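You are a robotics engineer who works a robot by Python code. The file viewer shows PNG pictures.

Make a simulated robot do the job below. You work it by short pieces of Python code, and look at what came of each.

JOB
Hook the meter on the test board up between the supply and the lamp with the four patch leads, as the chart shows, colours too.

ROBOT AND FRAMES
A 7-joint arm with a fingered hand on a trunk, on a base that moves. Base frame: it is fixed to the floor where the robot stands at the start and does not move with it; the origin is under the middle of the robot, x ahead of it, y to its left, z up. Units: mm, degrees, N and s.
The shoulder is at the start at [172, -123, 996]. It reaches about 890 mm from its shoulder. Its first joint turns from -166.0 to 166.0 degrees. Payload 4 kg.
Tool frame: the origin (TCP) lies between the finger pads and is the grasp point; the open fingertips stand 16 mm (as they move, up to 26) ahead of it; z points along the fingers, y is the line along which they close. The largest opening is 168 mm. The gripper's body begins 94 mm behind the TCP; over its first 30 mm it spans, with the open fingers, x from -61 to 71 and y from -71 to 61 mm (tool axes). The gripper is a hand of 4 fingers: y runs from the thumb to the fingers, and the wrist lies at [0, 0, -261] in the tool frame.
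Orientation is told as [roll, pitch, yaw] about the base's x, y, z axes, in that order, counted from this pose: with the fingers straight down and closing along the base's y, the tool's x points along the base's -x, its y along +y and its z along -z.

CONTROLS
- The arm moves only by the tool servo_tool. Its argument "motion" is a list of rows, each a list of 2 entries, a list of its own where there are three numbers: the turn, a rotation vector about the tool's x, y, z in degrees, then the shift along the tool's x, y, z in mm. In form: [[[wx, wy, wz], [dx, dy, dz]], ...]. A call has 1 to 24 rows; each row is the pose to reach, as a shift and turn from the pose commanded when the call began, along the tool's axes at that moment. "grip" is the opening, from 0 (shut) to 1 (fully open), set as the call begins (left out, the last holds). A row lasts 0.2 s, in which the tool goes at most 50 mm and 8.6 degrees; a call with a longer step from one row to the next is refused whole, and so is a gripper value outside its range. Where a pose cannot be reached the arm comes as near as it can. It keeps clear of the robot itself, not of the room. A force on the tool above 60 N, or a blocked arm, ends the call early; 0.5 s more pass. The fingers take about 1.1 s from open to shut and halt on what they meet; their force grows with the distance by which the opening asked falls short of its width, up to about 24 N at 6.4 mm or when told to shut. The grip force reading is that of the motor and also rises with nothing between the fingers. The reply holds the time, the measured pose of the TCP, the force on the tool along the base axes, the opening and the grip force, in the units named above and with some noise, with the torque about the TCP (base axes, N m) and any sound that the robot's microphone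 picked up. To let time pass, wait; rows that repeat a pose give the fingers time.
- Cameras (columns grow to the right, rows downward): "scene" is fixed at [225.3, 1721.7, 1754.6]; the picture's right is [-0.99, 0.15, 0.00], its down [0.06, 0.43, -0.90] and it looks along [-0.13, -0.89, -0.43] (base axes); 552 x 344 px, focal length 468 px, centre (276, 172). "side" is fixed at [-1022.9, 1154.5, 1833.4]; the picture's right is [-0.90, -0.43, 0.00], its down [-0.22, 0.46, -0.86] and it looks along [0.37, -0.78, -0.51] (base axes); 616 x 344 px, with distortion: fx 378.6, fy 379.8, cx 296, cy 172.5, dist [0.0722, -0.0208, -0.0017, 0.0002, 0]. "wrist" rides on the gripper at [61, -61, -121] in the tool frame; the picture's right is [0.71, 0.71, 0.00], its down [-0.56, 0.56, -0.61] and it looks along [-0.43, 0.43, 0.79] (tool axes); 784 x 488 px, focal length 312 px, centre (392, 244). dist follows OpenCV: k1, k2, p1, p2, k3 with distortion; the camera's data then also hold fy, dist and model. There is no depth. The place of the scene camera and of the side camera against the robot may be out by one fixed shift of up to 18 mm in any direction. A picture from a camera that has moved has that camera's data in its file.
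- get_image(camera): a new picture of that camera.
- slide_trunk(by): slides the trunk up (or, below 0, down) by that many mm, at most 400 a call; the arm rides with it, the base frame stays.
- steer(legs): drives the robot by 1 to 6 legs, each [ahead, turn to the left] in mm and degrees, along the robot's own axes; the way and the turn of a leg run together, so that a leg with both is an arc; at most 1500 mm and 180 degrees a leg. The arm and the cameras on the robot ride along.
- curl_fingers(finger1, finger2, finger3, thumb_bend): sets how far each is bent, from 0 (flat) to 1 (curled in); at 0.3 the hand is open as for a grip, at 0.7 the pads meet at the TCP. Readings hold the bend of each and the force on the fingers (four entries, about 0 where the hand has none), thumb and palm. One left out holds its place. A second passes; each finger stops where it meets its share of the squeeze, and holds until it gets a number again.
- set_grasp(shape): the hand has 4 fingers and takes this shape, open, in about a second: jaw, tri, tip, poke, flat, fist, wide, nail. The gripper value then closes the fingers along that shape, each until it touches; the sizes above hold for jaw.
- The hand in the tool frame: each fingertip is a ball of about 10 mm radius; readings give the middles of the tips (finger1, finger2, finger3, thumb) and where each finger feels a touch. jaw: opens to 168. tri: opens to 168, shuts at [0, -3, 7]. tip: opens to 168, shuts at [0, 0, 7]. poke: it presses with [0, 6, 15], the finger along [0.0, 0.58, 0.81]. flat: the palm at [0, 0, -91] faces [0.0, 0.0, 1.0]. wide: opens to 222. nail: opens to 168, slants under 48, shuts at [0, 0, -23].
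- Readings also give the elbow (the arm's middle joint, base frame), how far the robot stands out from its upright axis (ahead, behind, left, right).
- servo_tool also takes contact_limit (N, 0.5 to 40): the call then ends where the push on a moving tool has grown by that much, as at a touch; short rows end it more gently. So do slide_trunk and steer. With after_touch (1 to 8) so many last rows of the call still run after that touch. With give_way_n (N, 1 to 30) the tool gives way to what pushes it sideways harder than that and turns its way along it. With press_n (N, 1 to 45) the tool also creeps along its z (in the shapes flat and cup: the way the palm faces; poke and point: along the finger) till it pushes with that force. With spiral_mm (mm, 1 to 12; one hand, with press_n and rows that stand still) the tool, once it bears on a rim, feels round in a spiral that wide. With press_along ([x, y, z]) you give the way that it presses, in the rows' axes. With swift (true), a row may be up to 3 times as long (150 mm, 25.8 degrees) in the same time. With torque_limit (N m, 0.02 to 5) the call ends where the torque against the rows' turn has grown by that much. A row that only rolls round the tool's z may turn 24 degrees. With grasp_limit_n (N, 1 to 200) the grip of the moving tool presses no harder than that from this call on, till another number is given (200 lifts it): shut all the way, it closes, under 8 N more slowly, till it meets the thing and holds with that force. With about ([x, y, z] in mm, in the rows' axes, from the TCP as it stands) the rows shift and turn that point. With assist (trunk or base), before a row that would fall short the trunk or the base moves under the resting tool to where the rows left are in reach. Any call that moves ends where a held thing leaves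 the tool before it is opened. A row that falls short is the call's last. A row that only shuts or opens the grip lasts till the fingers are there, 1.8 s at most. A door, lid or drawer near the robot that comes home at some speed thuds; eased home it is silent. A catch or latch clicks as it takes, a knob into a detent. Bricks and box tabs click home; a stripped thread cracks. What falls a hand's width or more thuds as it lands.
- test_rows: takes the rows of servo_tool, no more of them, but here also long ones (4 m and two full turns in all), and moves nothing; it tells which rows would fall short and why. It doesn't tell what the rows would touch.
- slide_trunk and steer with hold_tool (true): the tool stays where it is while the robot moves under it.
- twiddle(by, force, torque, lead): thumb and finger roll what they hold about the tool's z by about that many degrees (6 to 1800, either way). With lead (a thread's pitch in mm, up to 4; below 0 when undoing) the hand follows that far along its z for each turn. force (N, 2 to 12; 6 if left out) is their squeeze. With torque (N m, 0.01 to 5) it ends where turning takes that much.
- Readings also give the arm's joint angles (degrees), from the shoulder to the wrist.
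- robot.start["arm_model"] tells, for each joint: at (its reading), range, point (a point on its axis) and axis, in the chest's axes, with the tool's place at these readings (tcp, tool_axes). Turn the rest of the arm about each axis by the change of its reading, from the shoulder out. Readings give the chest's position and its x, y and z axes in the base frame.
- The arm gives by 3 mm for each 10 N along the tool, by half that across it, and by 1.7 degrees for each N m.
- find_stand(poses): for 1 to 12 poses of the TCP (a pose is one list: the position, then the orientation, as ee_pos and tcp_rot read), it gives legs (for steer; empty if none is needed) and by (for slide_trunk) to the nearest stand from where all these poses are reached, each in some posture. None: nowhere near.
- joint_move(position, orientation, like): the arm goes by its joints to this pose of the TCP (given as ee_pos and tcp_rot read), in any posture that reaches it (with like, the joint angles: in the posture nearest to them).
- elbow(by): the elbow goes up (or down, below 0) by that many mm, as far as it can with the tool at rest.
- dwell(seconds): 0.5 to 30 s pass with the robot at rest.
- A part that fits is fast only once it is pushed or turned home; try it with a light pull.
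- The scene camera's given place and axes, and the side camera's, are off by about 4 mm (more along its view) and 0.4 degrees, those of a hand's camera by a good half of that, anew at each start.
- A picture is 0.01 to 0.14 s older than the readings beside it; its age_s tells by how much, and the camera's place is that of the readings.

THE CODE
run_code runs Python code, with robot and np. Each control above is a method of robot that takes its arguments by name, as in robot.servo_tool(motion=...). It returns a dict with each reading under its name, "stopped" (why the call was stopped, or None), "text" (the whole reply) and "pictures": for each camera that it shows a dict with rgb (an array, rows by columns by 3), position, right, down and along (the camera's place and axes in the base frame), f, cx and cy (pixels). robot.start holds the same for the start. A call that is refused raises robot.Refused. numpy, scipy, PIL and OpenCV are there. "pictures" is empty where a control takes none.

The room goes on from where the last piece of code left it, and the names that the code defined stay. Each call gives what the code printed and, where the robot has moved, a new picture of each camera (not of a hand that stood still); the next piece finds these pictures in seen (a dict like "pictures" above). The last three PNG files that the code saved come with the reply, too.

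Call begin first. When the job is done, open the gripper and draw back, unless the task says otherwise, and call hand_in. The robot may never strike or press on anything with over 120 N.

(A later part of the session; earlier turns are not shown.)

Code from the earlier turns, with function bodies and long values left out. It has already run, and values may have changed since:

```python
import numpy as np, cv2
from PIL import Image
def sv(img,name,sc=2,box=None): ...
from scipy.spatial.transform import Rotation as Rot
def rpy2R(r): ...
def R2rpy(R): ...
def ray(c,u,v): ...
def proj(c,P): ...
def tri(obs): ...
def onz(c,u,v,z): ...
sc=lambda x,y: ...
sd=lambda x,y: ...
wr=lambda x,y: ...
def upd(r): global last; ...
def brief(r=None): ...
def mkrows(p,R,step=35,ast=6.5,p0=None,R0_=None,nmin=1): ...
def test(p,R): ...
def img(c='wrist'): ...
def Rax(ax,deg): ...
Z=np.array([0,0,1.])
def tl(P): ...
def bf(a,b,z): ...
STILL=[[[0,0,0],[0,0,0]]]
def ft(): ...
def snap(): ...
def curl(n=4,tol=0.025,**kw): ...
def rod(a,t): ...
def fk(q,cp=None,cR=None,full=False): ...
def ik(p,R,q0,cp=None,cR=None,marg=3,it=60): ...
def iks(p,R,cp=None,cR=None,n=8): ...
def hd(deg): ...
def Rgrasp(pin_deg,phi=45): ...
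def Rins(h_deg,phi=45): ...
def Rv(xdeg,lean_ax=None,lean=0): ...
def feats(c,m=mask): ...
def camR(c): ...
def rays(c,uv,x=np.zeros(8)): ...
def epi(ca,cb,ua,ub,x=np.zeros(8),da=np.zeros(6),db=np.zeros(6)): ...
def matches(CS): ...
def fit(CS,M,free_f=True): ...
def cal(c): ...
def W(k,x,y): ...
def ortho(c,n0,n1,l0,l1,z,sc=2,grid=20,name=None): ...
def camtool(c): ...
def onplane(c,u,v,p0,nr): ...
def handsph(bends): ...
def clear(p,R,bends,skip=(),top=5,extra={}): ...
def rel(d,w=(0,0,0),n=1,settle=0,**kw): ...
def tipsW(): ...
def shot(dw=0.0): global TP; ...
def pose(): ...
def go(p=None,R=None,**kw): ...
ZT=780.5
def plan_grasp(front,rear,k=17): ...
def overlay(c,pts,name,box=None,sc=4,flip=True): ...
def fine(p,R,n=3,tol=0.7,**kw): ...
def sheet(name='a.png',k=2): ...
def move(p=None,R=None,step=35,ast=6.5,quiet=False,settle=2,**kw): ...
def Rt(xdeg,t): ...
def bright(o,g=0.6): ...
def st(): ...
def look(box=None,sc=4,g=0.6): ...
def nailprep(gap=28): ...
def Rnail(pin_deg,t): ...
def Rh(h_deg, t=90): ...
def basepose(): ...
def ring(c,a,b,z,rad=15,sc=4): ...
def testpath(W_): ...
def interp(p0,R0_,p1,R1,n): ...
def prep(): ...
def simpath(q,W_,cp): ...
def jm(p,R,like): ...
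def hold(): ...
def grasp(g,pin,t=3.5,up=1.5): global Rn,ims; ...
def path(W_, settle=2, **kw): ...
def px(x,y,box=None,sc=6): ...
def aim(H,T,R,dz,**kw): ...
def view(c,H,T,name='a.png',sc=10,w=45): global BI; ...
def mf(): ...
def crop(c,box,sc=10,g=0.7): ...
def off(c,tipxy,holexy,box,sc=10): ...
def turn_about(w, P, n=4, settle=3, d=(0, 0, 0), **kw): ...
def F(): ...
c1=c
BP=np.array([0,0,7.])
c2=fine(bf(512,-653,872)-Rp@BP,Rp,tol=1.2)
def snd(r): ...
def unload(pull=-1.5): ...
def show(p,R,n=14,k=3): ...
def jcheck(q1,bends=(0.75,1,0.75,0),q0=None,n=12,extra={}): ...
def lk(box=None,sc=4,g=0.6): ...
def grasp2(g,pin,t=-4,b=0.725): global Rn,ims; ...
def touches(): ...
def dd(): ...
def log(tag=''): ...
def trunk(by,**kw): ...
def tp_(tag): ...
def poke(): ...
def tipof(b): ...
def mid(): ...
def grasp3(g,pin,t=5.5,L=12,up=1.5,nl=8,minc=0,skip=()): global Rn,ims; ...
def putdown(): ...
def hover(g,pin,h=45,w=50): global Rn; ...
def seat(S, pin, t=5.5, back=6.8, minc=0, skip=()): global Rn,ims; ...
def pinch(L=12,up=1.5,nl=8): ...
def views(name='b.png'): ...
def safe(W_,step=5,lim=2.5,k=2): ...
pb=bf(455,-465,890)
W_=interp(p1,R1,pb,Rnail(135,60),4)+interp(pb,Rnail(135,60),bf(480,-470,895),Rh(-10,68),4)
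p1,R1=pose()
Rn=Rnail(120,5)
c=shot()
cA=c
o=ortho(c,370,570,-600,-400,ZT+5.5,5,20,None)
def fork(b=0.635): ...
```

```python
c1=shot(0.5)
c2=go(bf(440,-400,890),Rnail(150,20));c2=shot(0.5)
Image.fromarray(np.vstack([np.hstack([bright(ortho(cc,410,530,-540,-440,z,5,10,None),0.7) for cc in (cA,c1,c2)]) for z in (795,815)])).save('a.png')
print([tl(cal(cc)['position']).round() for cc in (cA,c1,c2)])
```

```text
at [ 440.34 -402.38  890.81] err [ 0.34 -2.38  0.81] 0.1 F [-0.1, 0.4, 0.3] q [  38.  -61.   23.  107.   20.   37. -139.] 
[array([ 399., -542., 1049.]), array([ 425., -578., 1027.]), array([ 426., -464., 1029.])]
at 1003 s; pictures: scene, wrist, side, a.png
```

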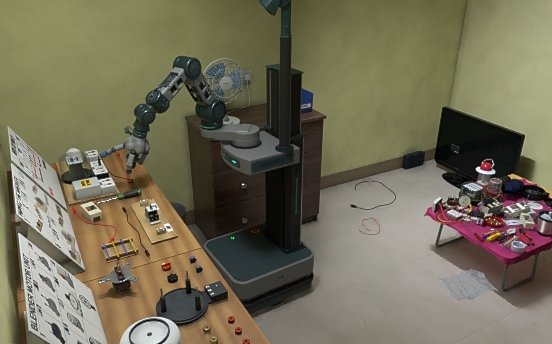

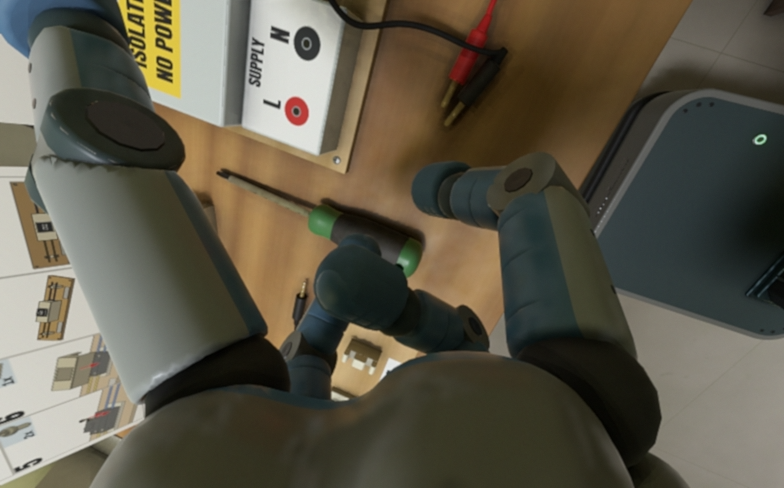

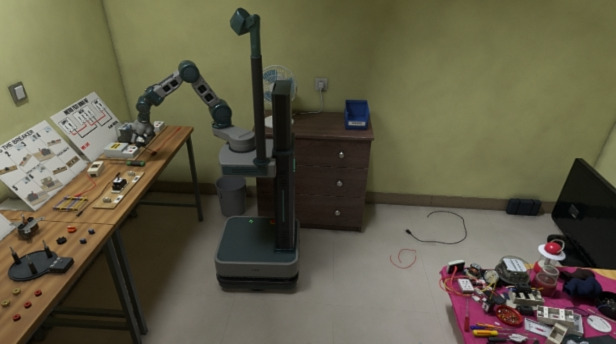

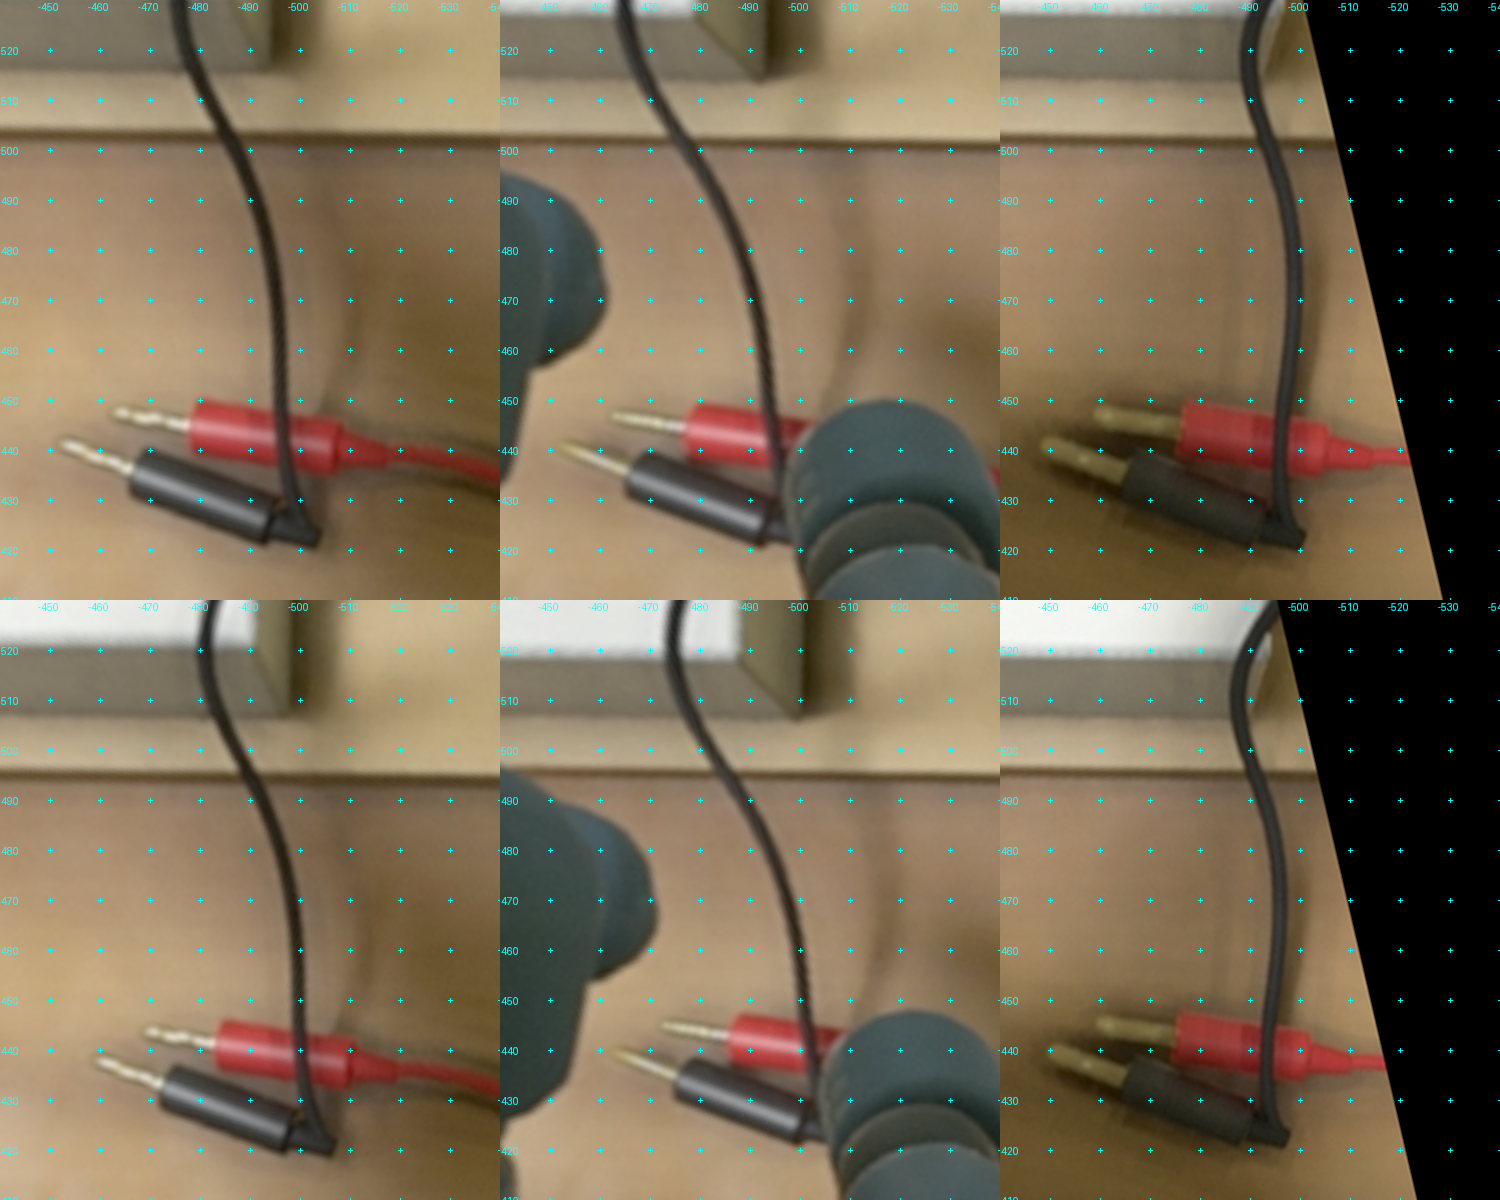

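```python
Rc_=Rnail(166,29);G=bf(453,-496.6,803.5)+Rc_[:,2]*1.0
FO=((24,7),1.0,(24,7),0.0);FC=((10,7),1.0,(10,7),0.0)
print(clear(G-Rc_@BP,Rc_,FO,top=3))
W_=[(bf(440,-470,890),Rnail(160,25)),(G-Rc_@BP-45*Rc_[:,2],Rc_),(G-Rc_@BP,Rc_)]
print(testpath(W_))
c=path(W_[:2]);ims=[];BG=(330,140,510,320);lk()
c=fine(G-Rc_@BP,Rc_,tol=1.2,n=3);lk()
upd(robot.curl_fingers(finger1=0.68,finger3=0.68));upd(robot.curl_fingers(finger1=0.72,finger3=0.72));upd(robot.dwell(seconds=0.5));log();c=lk()
sheet(k=2)
```

```text
[(12.6, 'table', 'f1tip'), (12.6, 'table', 'f3tip'), (20.6, 'table', 'f3dist0.2')]
every row is in reach
at [ 428.33 -492.14  846.36] err [-0.68 -1.52 -1.74] 0.2 q [  52.  -65.   23.  123.   14.    8. -156.] hold 0.0 chest 1062.0
  tips [[23.5, -0.1, 6.6], [0.2, -23.6, -52.7], [-24.3, 0.4, 7.3], [-0.4, -125.3, -13.7]] ff [0.0, 0.1, 0.0, 0.0, 0.1] gf 0.0 F [-0.2, 0.5, 1.0] [0.39, 0.02, -0.02] 
  touch 
at [ 449.2  -495.94  808.62] err [-0.97 -0.04 -0.13] F [-0.3, 0.1, -0.1] q [  51.  -61.   32.  118.   12.    4. -157.] 
  tips [[23.5, -0.1, 6.6], [0.2, -23.6, -52.7], [-24.3, 0.4, 7.3], [-0.4, -125.3, -13.7]] ff [0.1, 0.0, 0.0, 0.0, 0.0] gf 0.1 F [-0.3, 0.1, -0.1] [0.12, -0.12, -0.12] 
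  touch 
 z 811.1 tips [8.9, 1.1, 6.4] [-8.8, -0.3, 5.6] d [None, None] ff 0.0 0.1 0.0 Fz 0.9 
  tips [[8.9, 1.1, 6.4], [0.2, -23.6, -52.7], [-8.8, -0.3, 5.6], [-0.4, -125.3, -13.7]] ff [0.0, 0.0, 0.1, 0.1, 0.0] gf 0.1 F [-1.1, 0.0, 0.9] [-0.01, -0.33, 0.41] 
  touch
at 1009 s; pictures: scene, wrist, side, a.png
```

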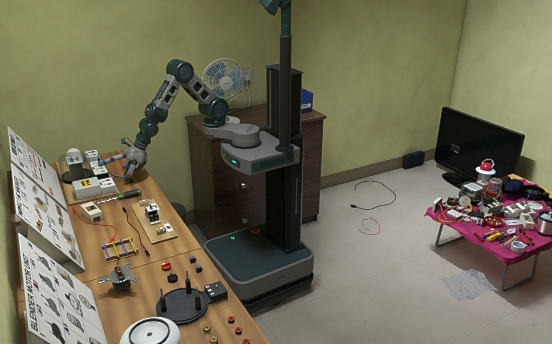

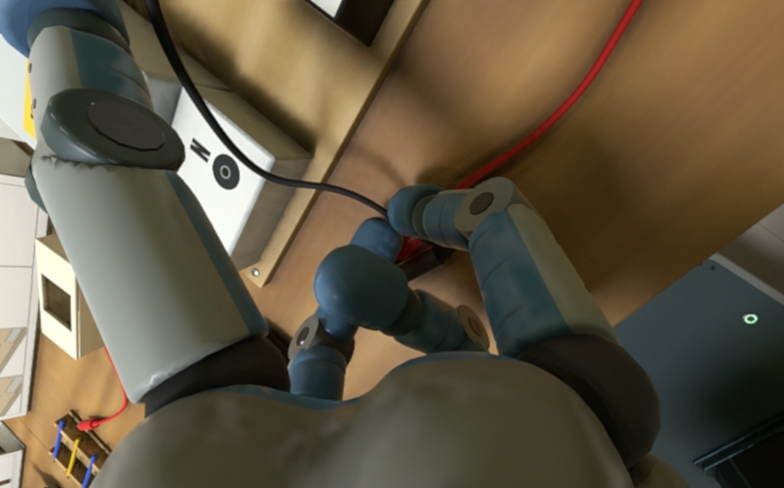

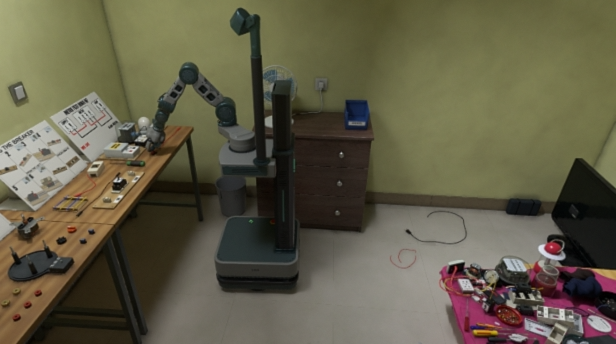

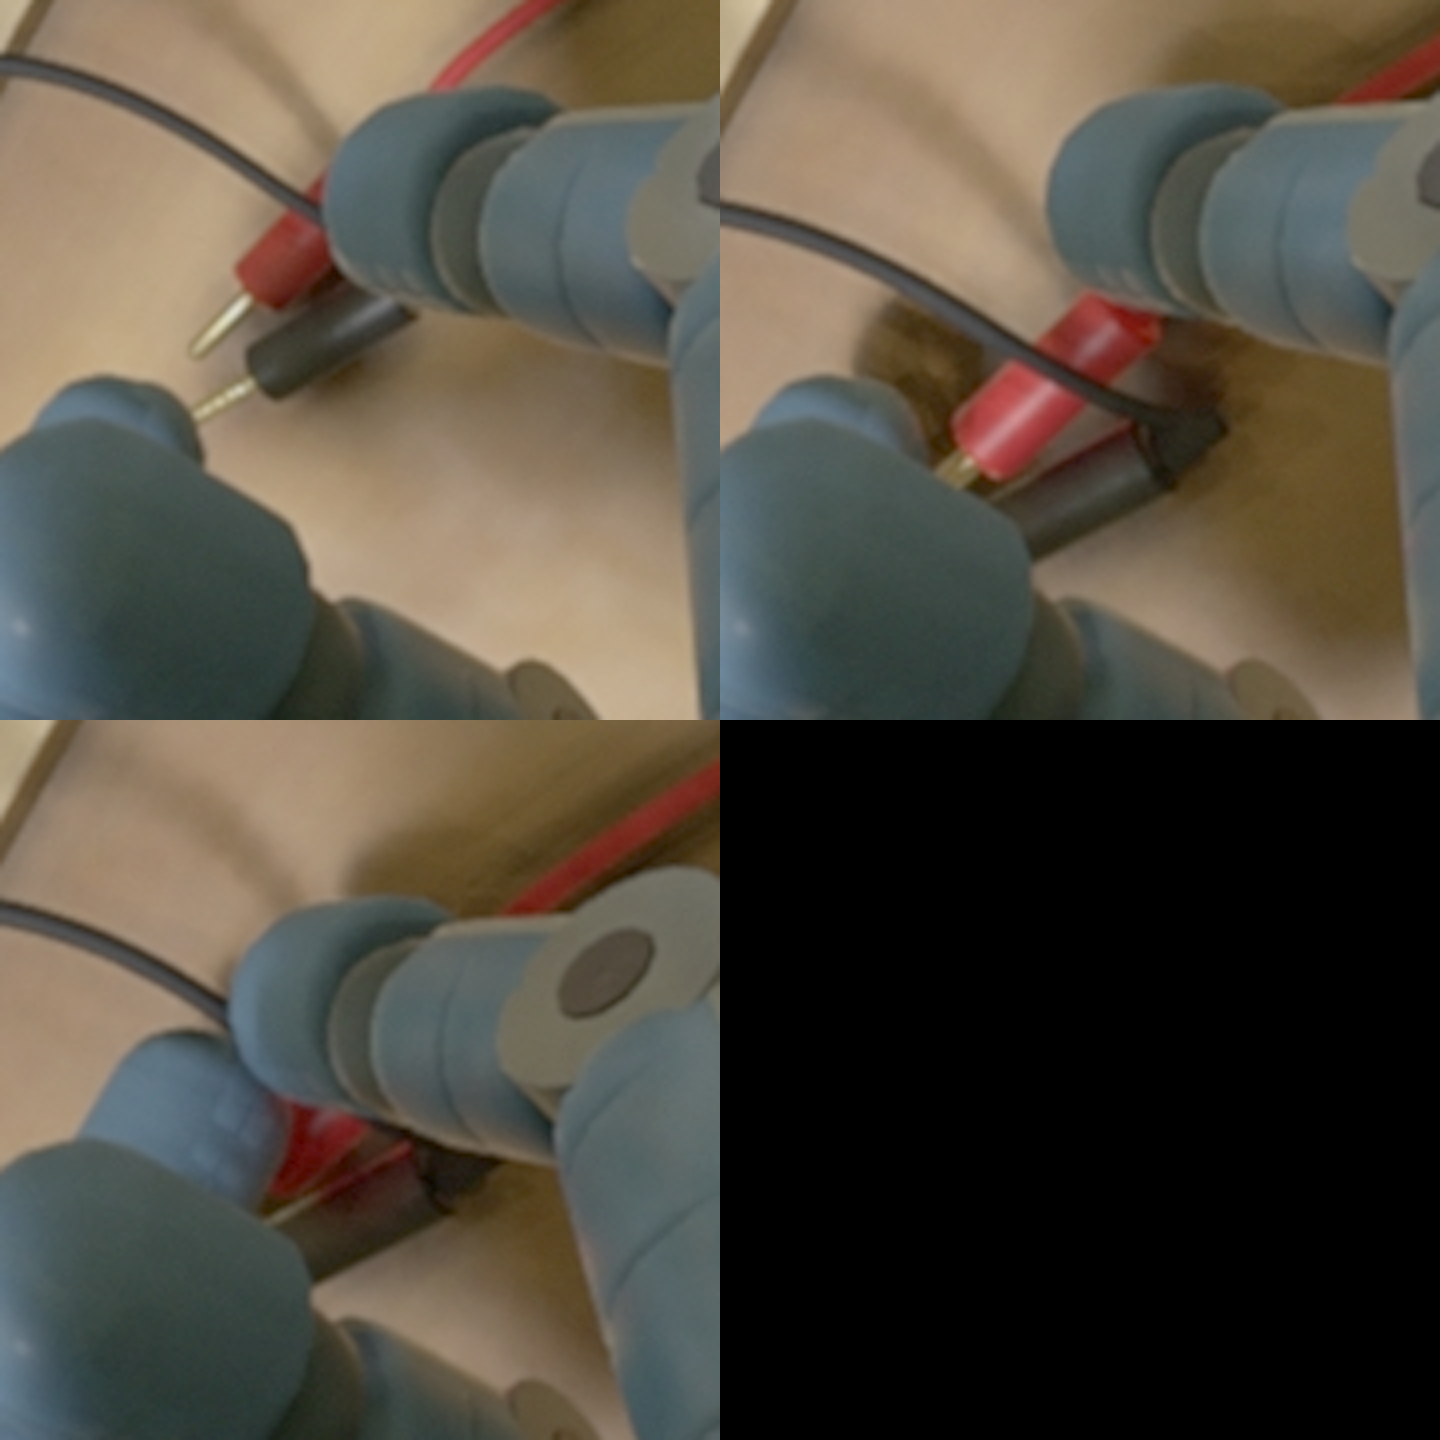

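```python
ims=[]
for dz in (15,20,25,25):
    rel(dz*Z,n=6,settle=3);log(dz);c=lk((330,140,550,360),3)
sheet(k=2);views()
```

```text
15 z 825.0 tips [8.9, 1.1, 6.4] [-8.0, -0.3, 6.7] d [None, None] ff 0.0 0.0 0.0 Fz 0.3 
  tips [[8.9, 1.1, 6.4], [0.2, -23.6, -52.7], [-8.0, -0.3, 6.7], [-0.4, -125.3, -13.7]] ff [0.0, 0.0, 0.0, 0.0, 0.0] gf 0.0 F [-0.8, 0.5, 0.3] [-0.02, -0.04, 0.52] 
  touch 
20 z 845.7 tips [8.9, 1.1, 6.4] [-8.1, 0.2, 5.6] d [None, None] ff 0.0 0.0 0.0 Fz -0.1 
  tips [[8.9, 1.1, 6.4], [0.2, -23.6, -52.7], [-8.1, 0.2, 5.6], [-0.4, -125.3, -13.7]] ff [0.0, 0.0, 0.0, 0.0, 0.0] gf 0.0 F [0.6, 0.1, -0.1] [-0.07, 0.05, 0.21] 
  touch 
25 z 869.8 tips [8.9, 1.1, 6.4] [-8.1, 0.2, 5.6] d [None, None] ff 0.0 0.1 0.0 Fz 0.0 
  tips [[8.9, 1.1, 6.4], [0.2, -23.6, -52.7], [-8.1, 0.2, 5.6], [-0.4, -125.3, -13.7]] ff [0.0, 0.1, 0.1, 0.0, 0.0] gf 0.0 F [-0.9, 0.3, 0.0] [-0.14, 0.2, 0.01] 
  touch 
25 z 895.6 tips [8.9, 1.1, 6.4] [-8.1, 0.2, 5.6] d [None, None] ff 0.0 0.1 0.0 Fz -0.7 
  tips [[8.9, 1.1, 6.4], [0.2, -23.6, -52.7], [-8.1, 0.2, 5.6], [-0.4, -125.3, -13.7]] ff [0.0, 0.0, 0.1, 0.0, 0.0] gf 0.0 F [-0.2, 0.7, -0.7] [0.06, 0.11, -0.44] 
  touch
at 1016 s; pictures: scene, wrist, side, a.png, b.png
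```

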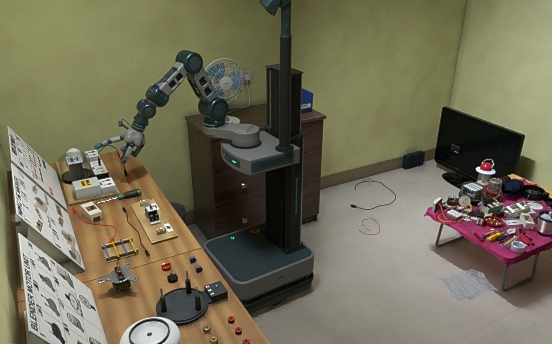

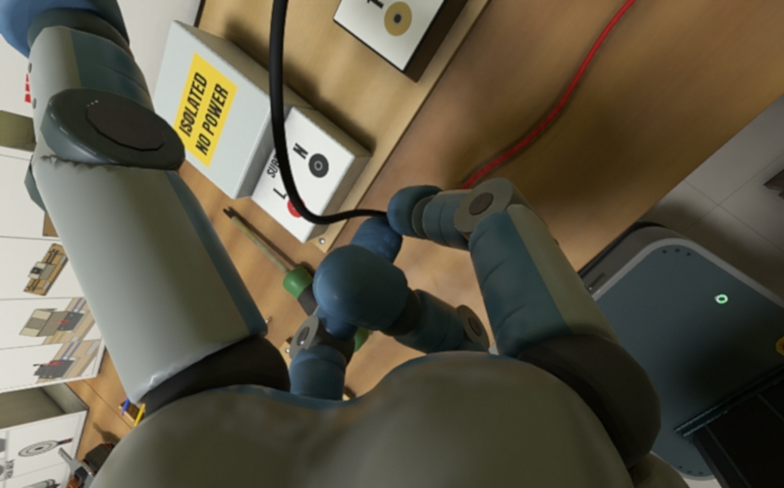

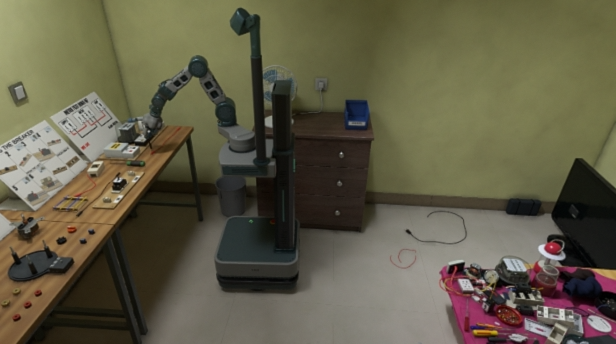

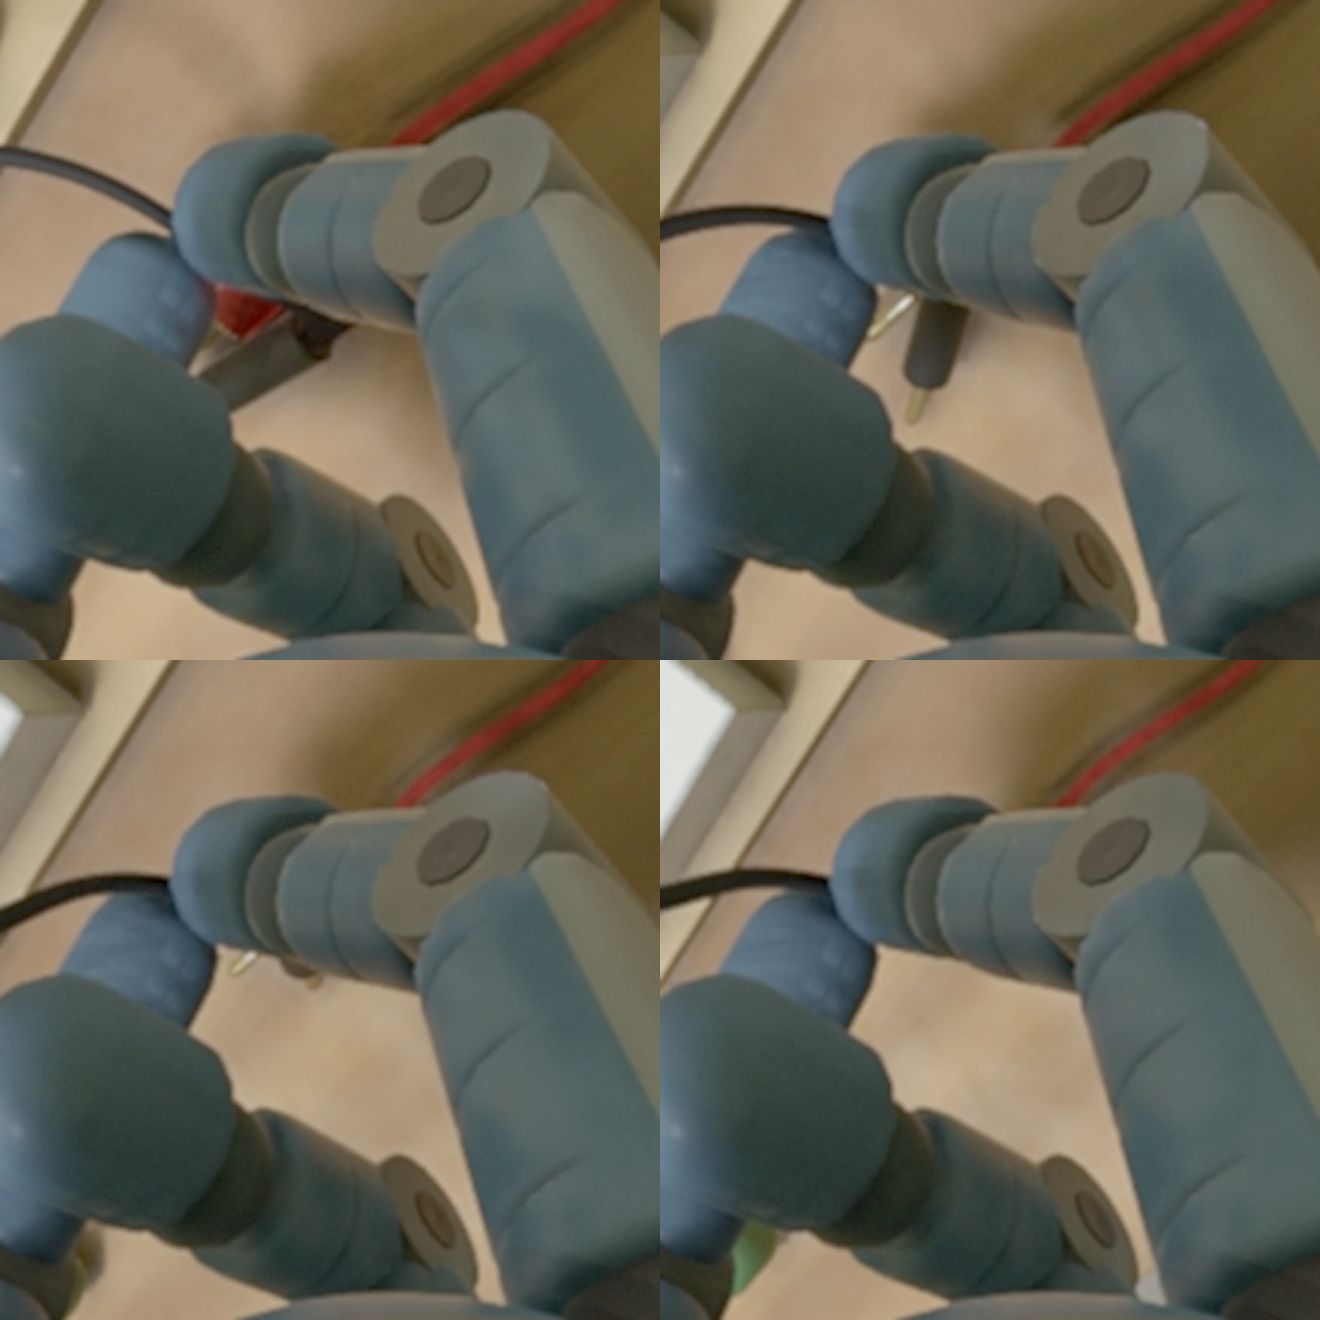

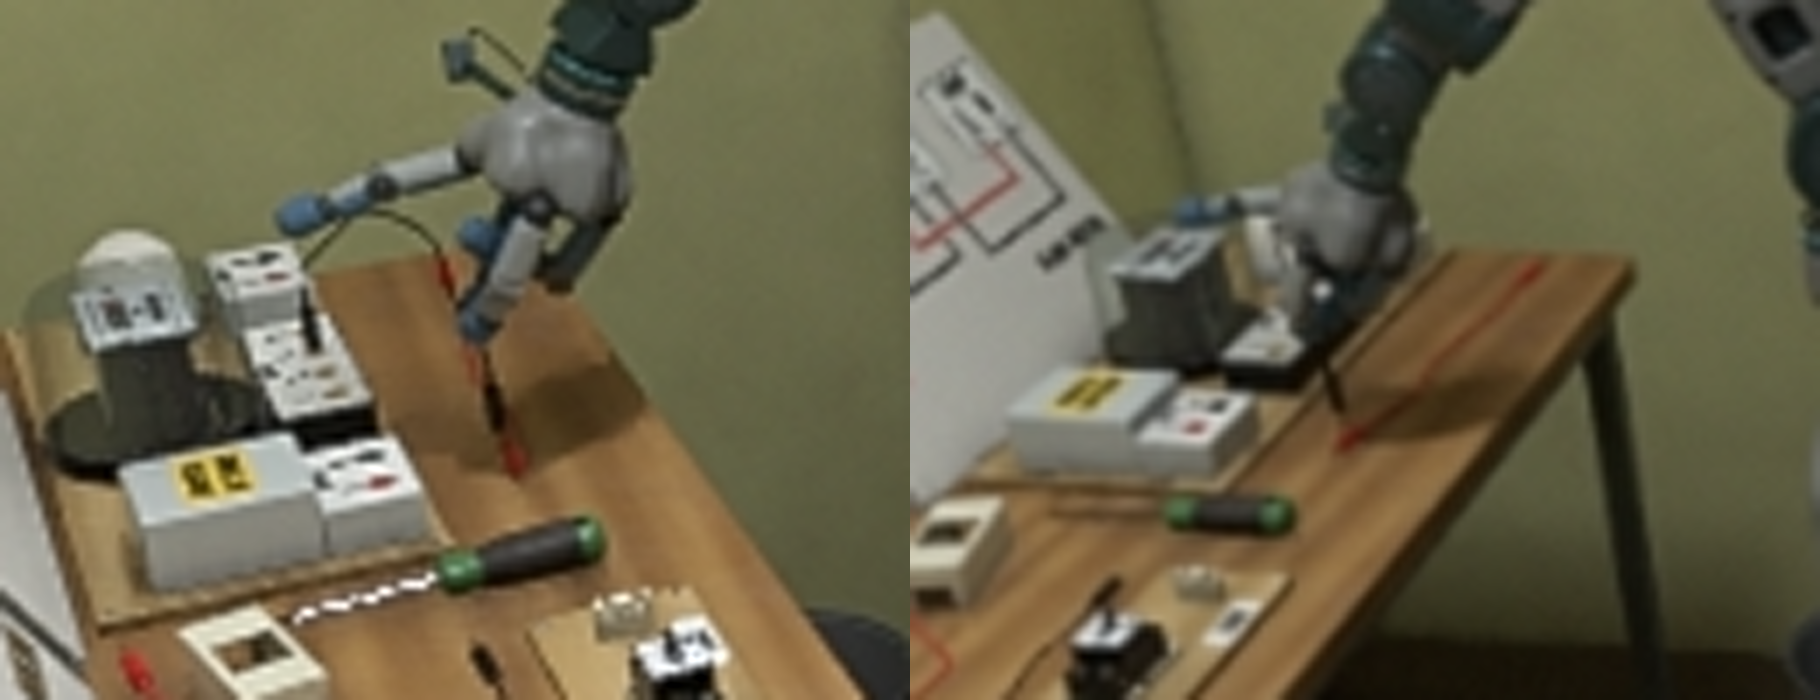

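```python
def Rr(h,t,roll):
    return Rh(h,t)@Rot.from_euler('z',roll,degrees=True).as_matrix()
for ro in (-14,14):
    R=Rr(-12,68,ro);gdir=R.T@(-Z);print(ro,gdir.round(2),proj(camtool(c),BP+92*gdir))
ro=-14 if (Rr(-12,68,-14).T@(-Z))[0]<0 else 14
Rd=Rr(-12,68,ro)
p1,R1=pose();P1=p1+R1@BP
P2=bf(495,-470,932)
W_=[(P-R@BP,R) for P,R in interp(P1,R1,P2,Rd,6)]
print(testpath(W_+[(bf(540,-469,910)-Rd@BP,Rd)]))
c=path(W_,step=5,settle=2);c=shot(1.5);print(F());sv(bright(c['rgb'],0.75),'a.png',2);views()
```

```text
-14 [-0.22  0.9   0.37] [454.57 279.15]
14 [0.22 0.9  0.37] [502.86 248.03]
every row is in reach
at [ 489.1  -467.34  934.59] err [ 0.45  1.31 -0.03] 0.2 q [  49.  -80.   30.  133.   50.  -31. -142.] hold 0.0 chest 1060.3
[-0.1  0.1 -0.1]
at 1022 s; pictures: scene, wrist, side, a.png, b.png
```

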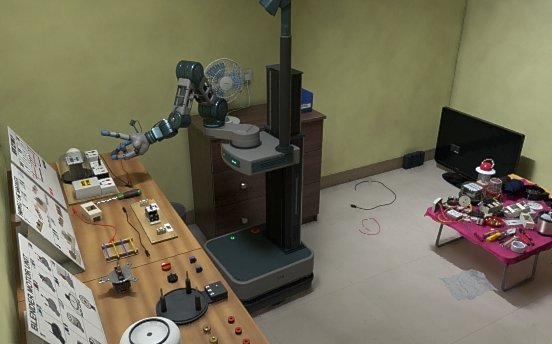

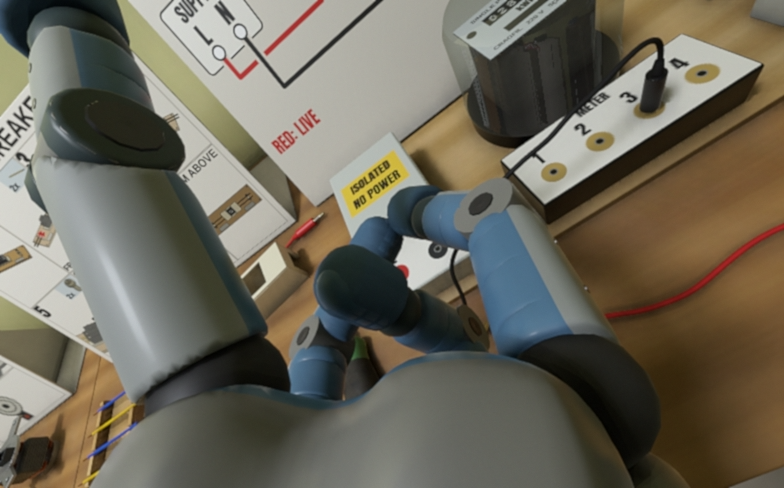

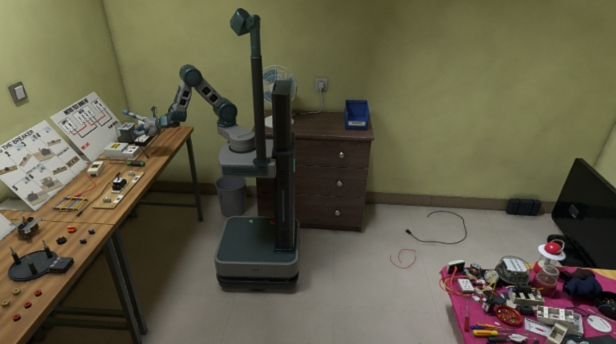

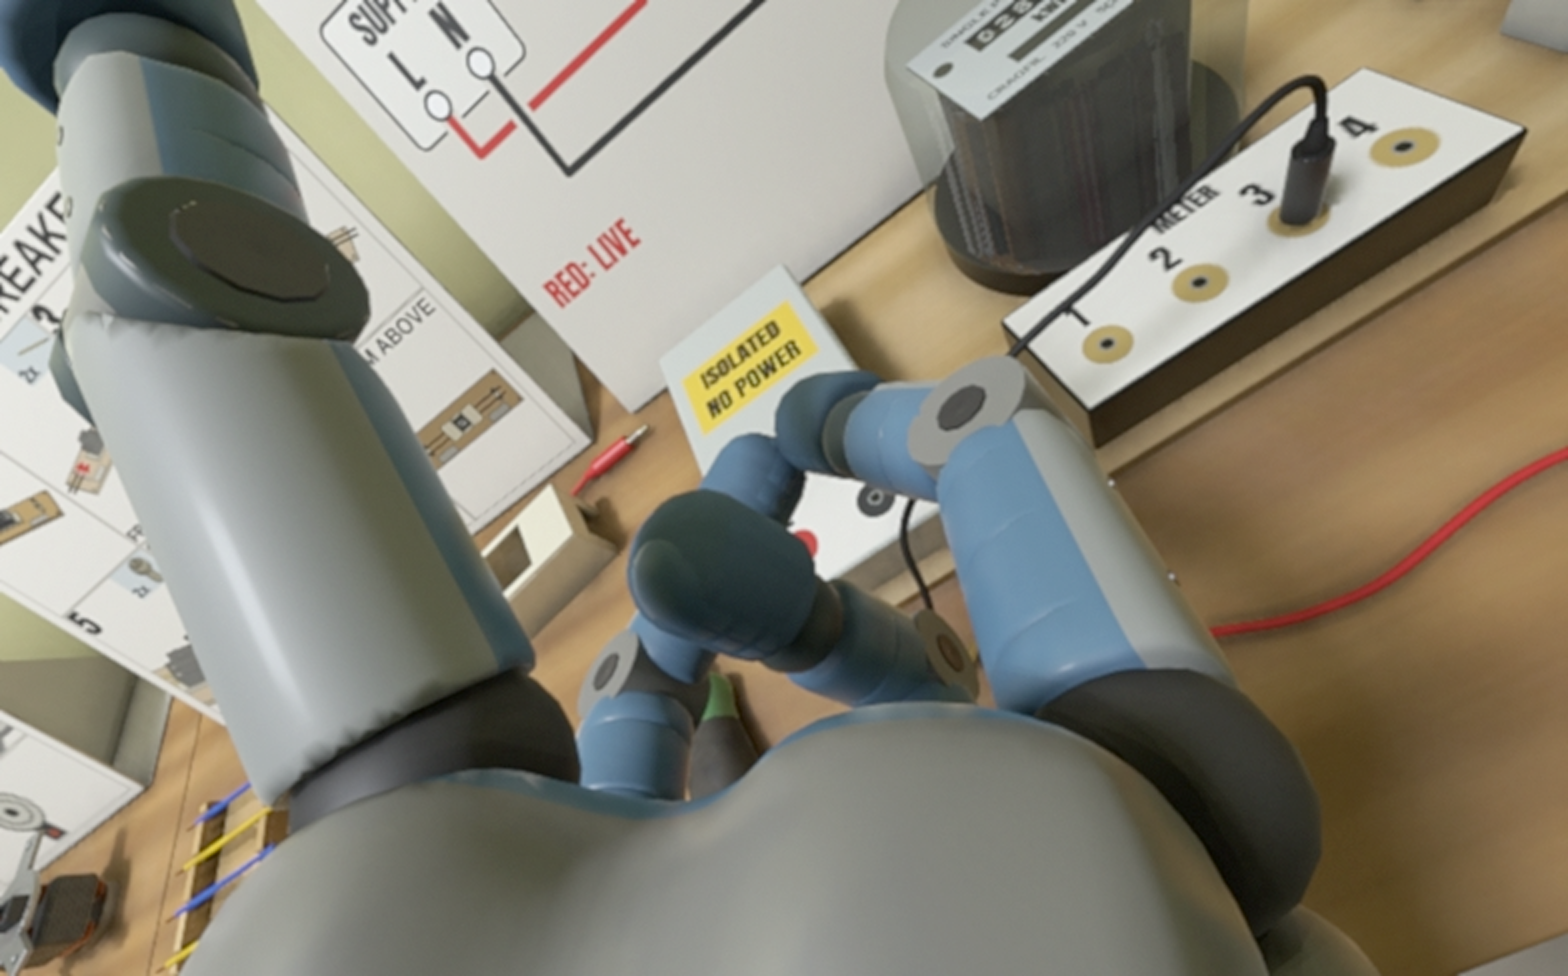

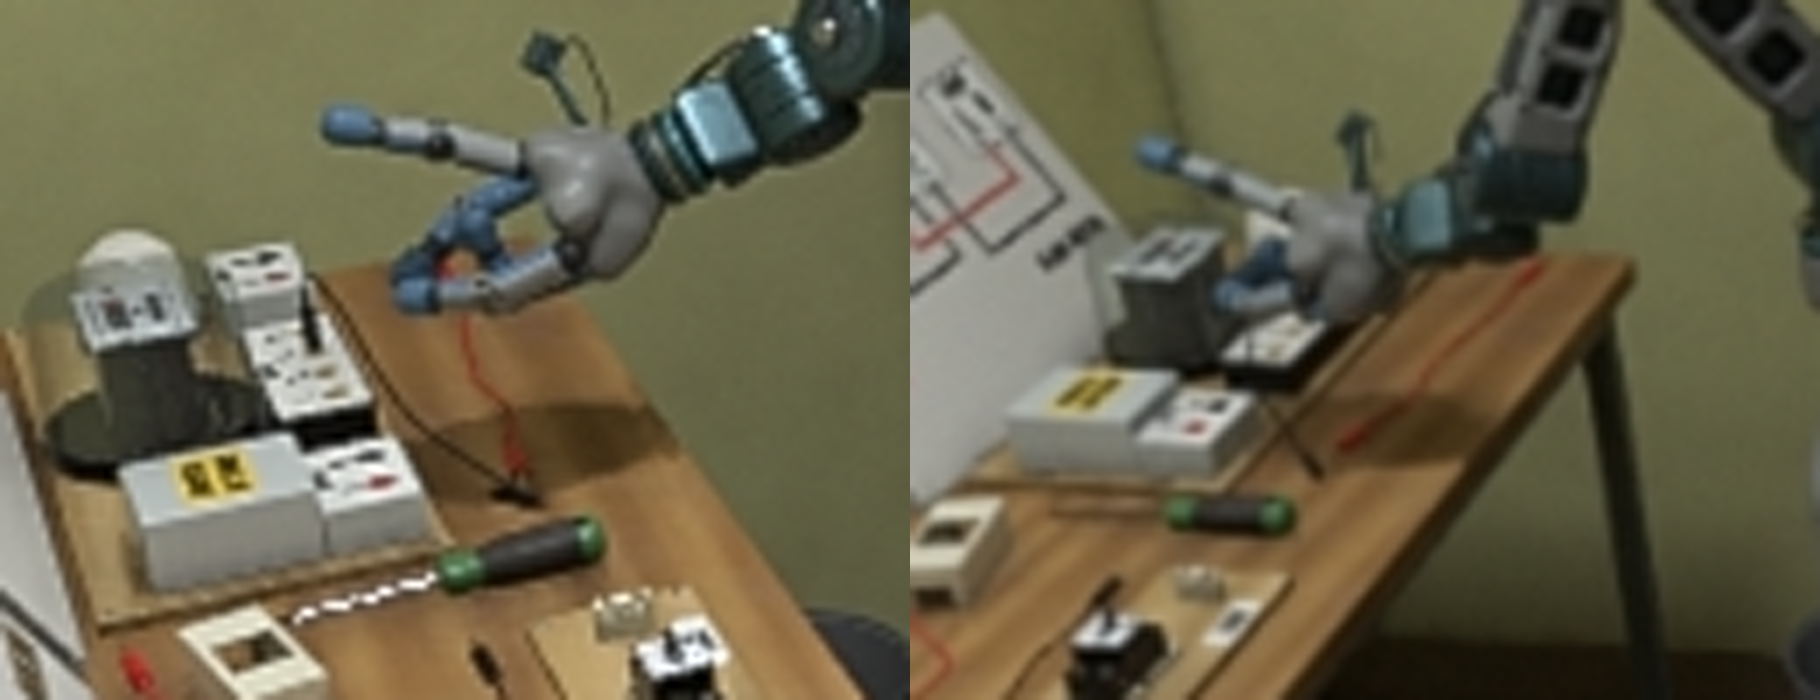

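```python
p1,R1=pose()
Rn=Rnail(150,10)
c=path(interp(p1,R1,bf(440,-450,915),Rn,5))
prep()
c=shot();cA=c
o=ortho(c,370,570,-570,-370,ZT+5.5,5,20,None);Image.fromarray(bright(o,0.7)).save('a.png')
```

```text
at [ 439.79 -451.61  915.38] err [-0.21 -1.61  0.38] 0.1 q [  40.  -50.   22.   98.   11.   51. -146.] hold 0.0 chest 1060.3
fingers gap 109.5 bend [0.73, 1.0, 0.73, 0.04] tips [[20.0, 0.1, -25.4], [0.0, -22.6, -51.8], [-20.2, 0.5, -26.2], [-0.1, -122.3, -11.6]] gf 0.1 [0.0, 0.0, 0.0, 0.0, 0.1, 0.0]
at 1037 s; pictures: scene, wrist, side, a.png
```

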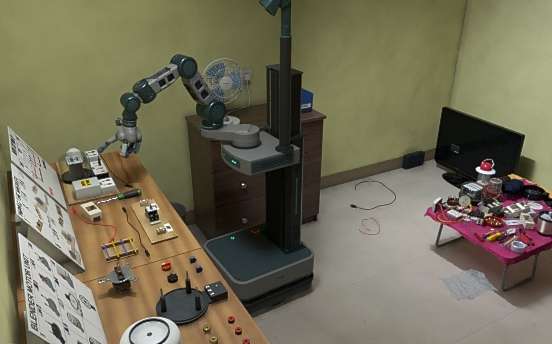

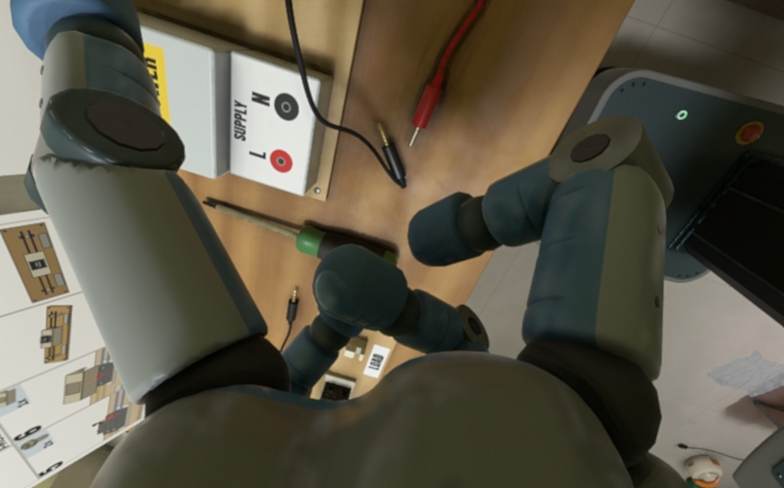

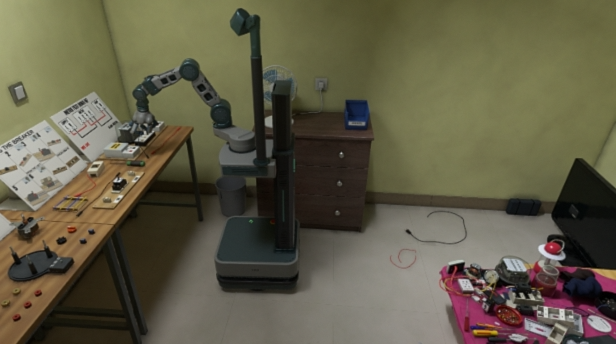

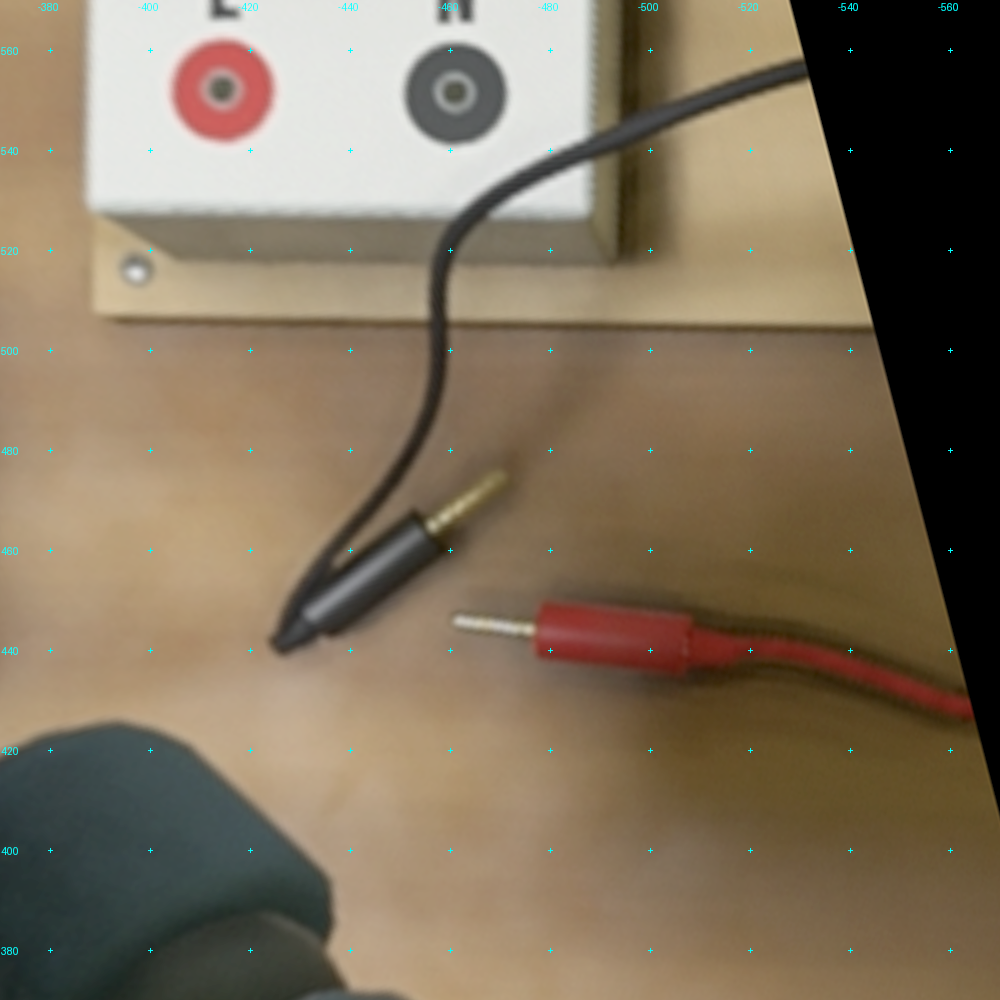

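```python
fork()
c2=go(bf(400,-395,900),Rnail(150,10));c2=shot(0.5)
def samp(c,P):
    uv=np.atleast_2d(proj(cal(c),P)).astype(np.float32)
    return cv2.remap(c['rgb'],uv[:,0][None],uv[:,1][None],cv2.INTER_LINEAR)[0].astype(float)
def cordz(cA,cB,pts,z0=ZT+5.5,zr=(783,880),red=False):
    o=cal(cA)['position'];out=[]
    for n,l in pts:
        P0=bf(n,l,z0);zs=np.arange(*zr,0.5);P=o+(P0-o)*((zs-o[2])/(z0-o[2]))[:,None]
        s=samp(cB,P);sc=(s[:,1]+s[:,2])/2-s[:,0]*0.6 if red else s.sum(1)
        sc=np.convolve(sc,np.ones(9)/9,'same');sc[:5]=sc[-5:]=1e9;i=sc.argmin();out.append(P[i]);print((n,l),tl(P[i]).round(1),round(sc[i]))
    return np.array(out)
Pc=cordz(cA,c2,[(460,-437),(470,-445),(480,-453),(490,-457),(500,-457.5),(510,-457.5),(520,-459)])
Image.fromarray(np.hstack([bright(ortho(cc,420,540,-500,-400,800,7,10,None),0.7) for cc in (cA,c2)])).save('a.png')
print([tl(cal(cc)['position']).round() for cc in (cA,c2)])
```

```text
fingers gap 112.7 bend [0.58, 1.0, 0.58, 0.04] tips [[35.1, -0.9, 6.3], [0.0, -22.6, -51.8], [-34.7, -0.5, 5.9], [-0.1, -122.3, -11.6]] gf 0.1 [0.0, 0.1, 0.0, 0.1, 0.1, 0.0]
fingers gap 110.6 bend [0.63, 1.0, 0.63, 0.04] tips [[24.9, 0.2, 7.1], [0.0, -22.6, -51.8], [-24.5, -0.2, 7.0], [-0.1, -122.3, -11.6]] gf 0.1 [0.1, 0.0, 0.1, 0.0, 0.0, 0.0]
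at [ 400.16 -392.45  902.92] err [0.16 2.55 2.92] 0.1 F [-0.4, -0.3, -0.3] q [  37.  -57.   18.  108.   12.   47. -137.] 
(460, -437) [ 460.  -436.8  785.5] 213
(470, -445) [ 470.  -444.8  785.5] 130
(480, -453) [ 469.9 -473.8  862. ] 0
(490, -457) [ 479.4 -473.1  848. ] 0
(500, -457.5) [ 488.5 -471.6  841. ] 0
(510, -457.5) [ 497.9 -470.1  835. ] 0
(520, -459) [ 509.2 -468.6  824. ] 0
[array([ 445., -525., 1049.]), array([ 406., -466., 1036.])]
at 1043 s; pictures: scene, wrist, side, a.png
```

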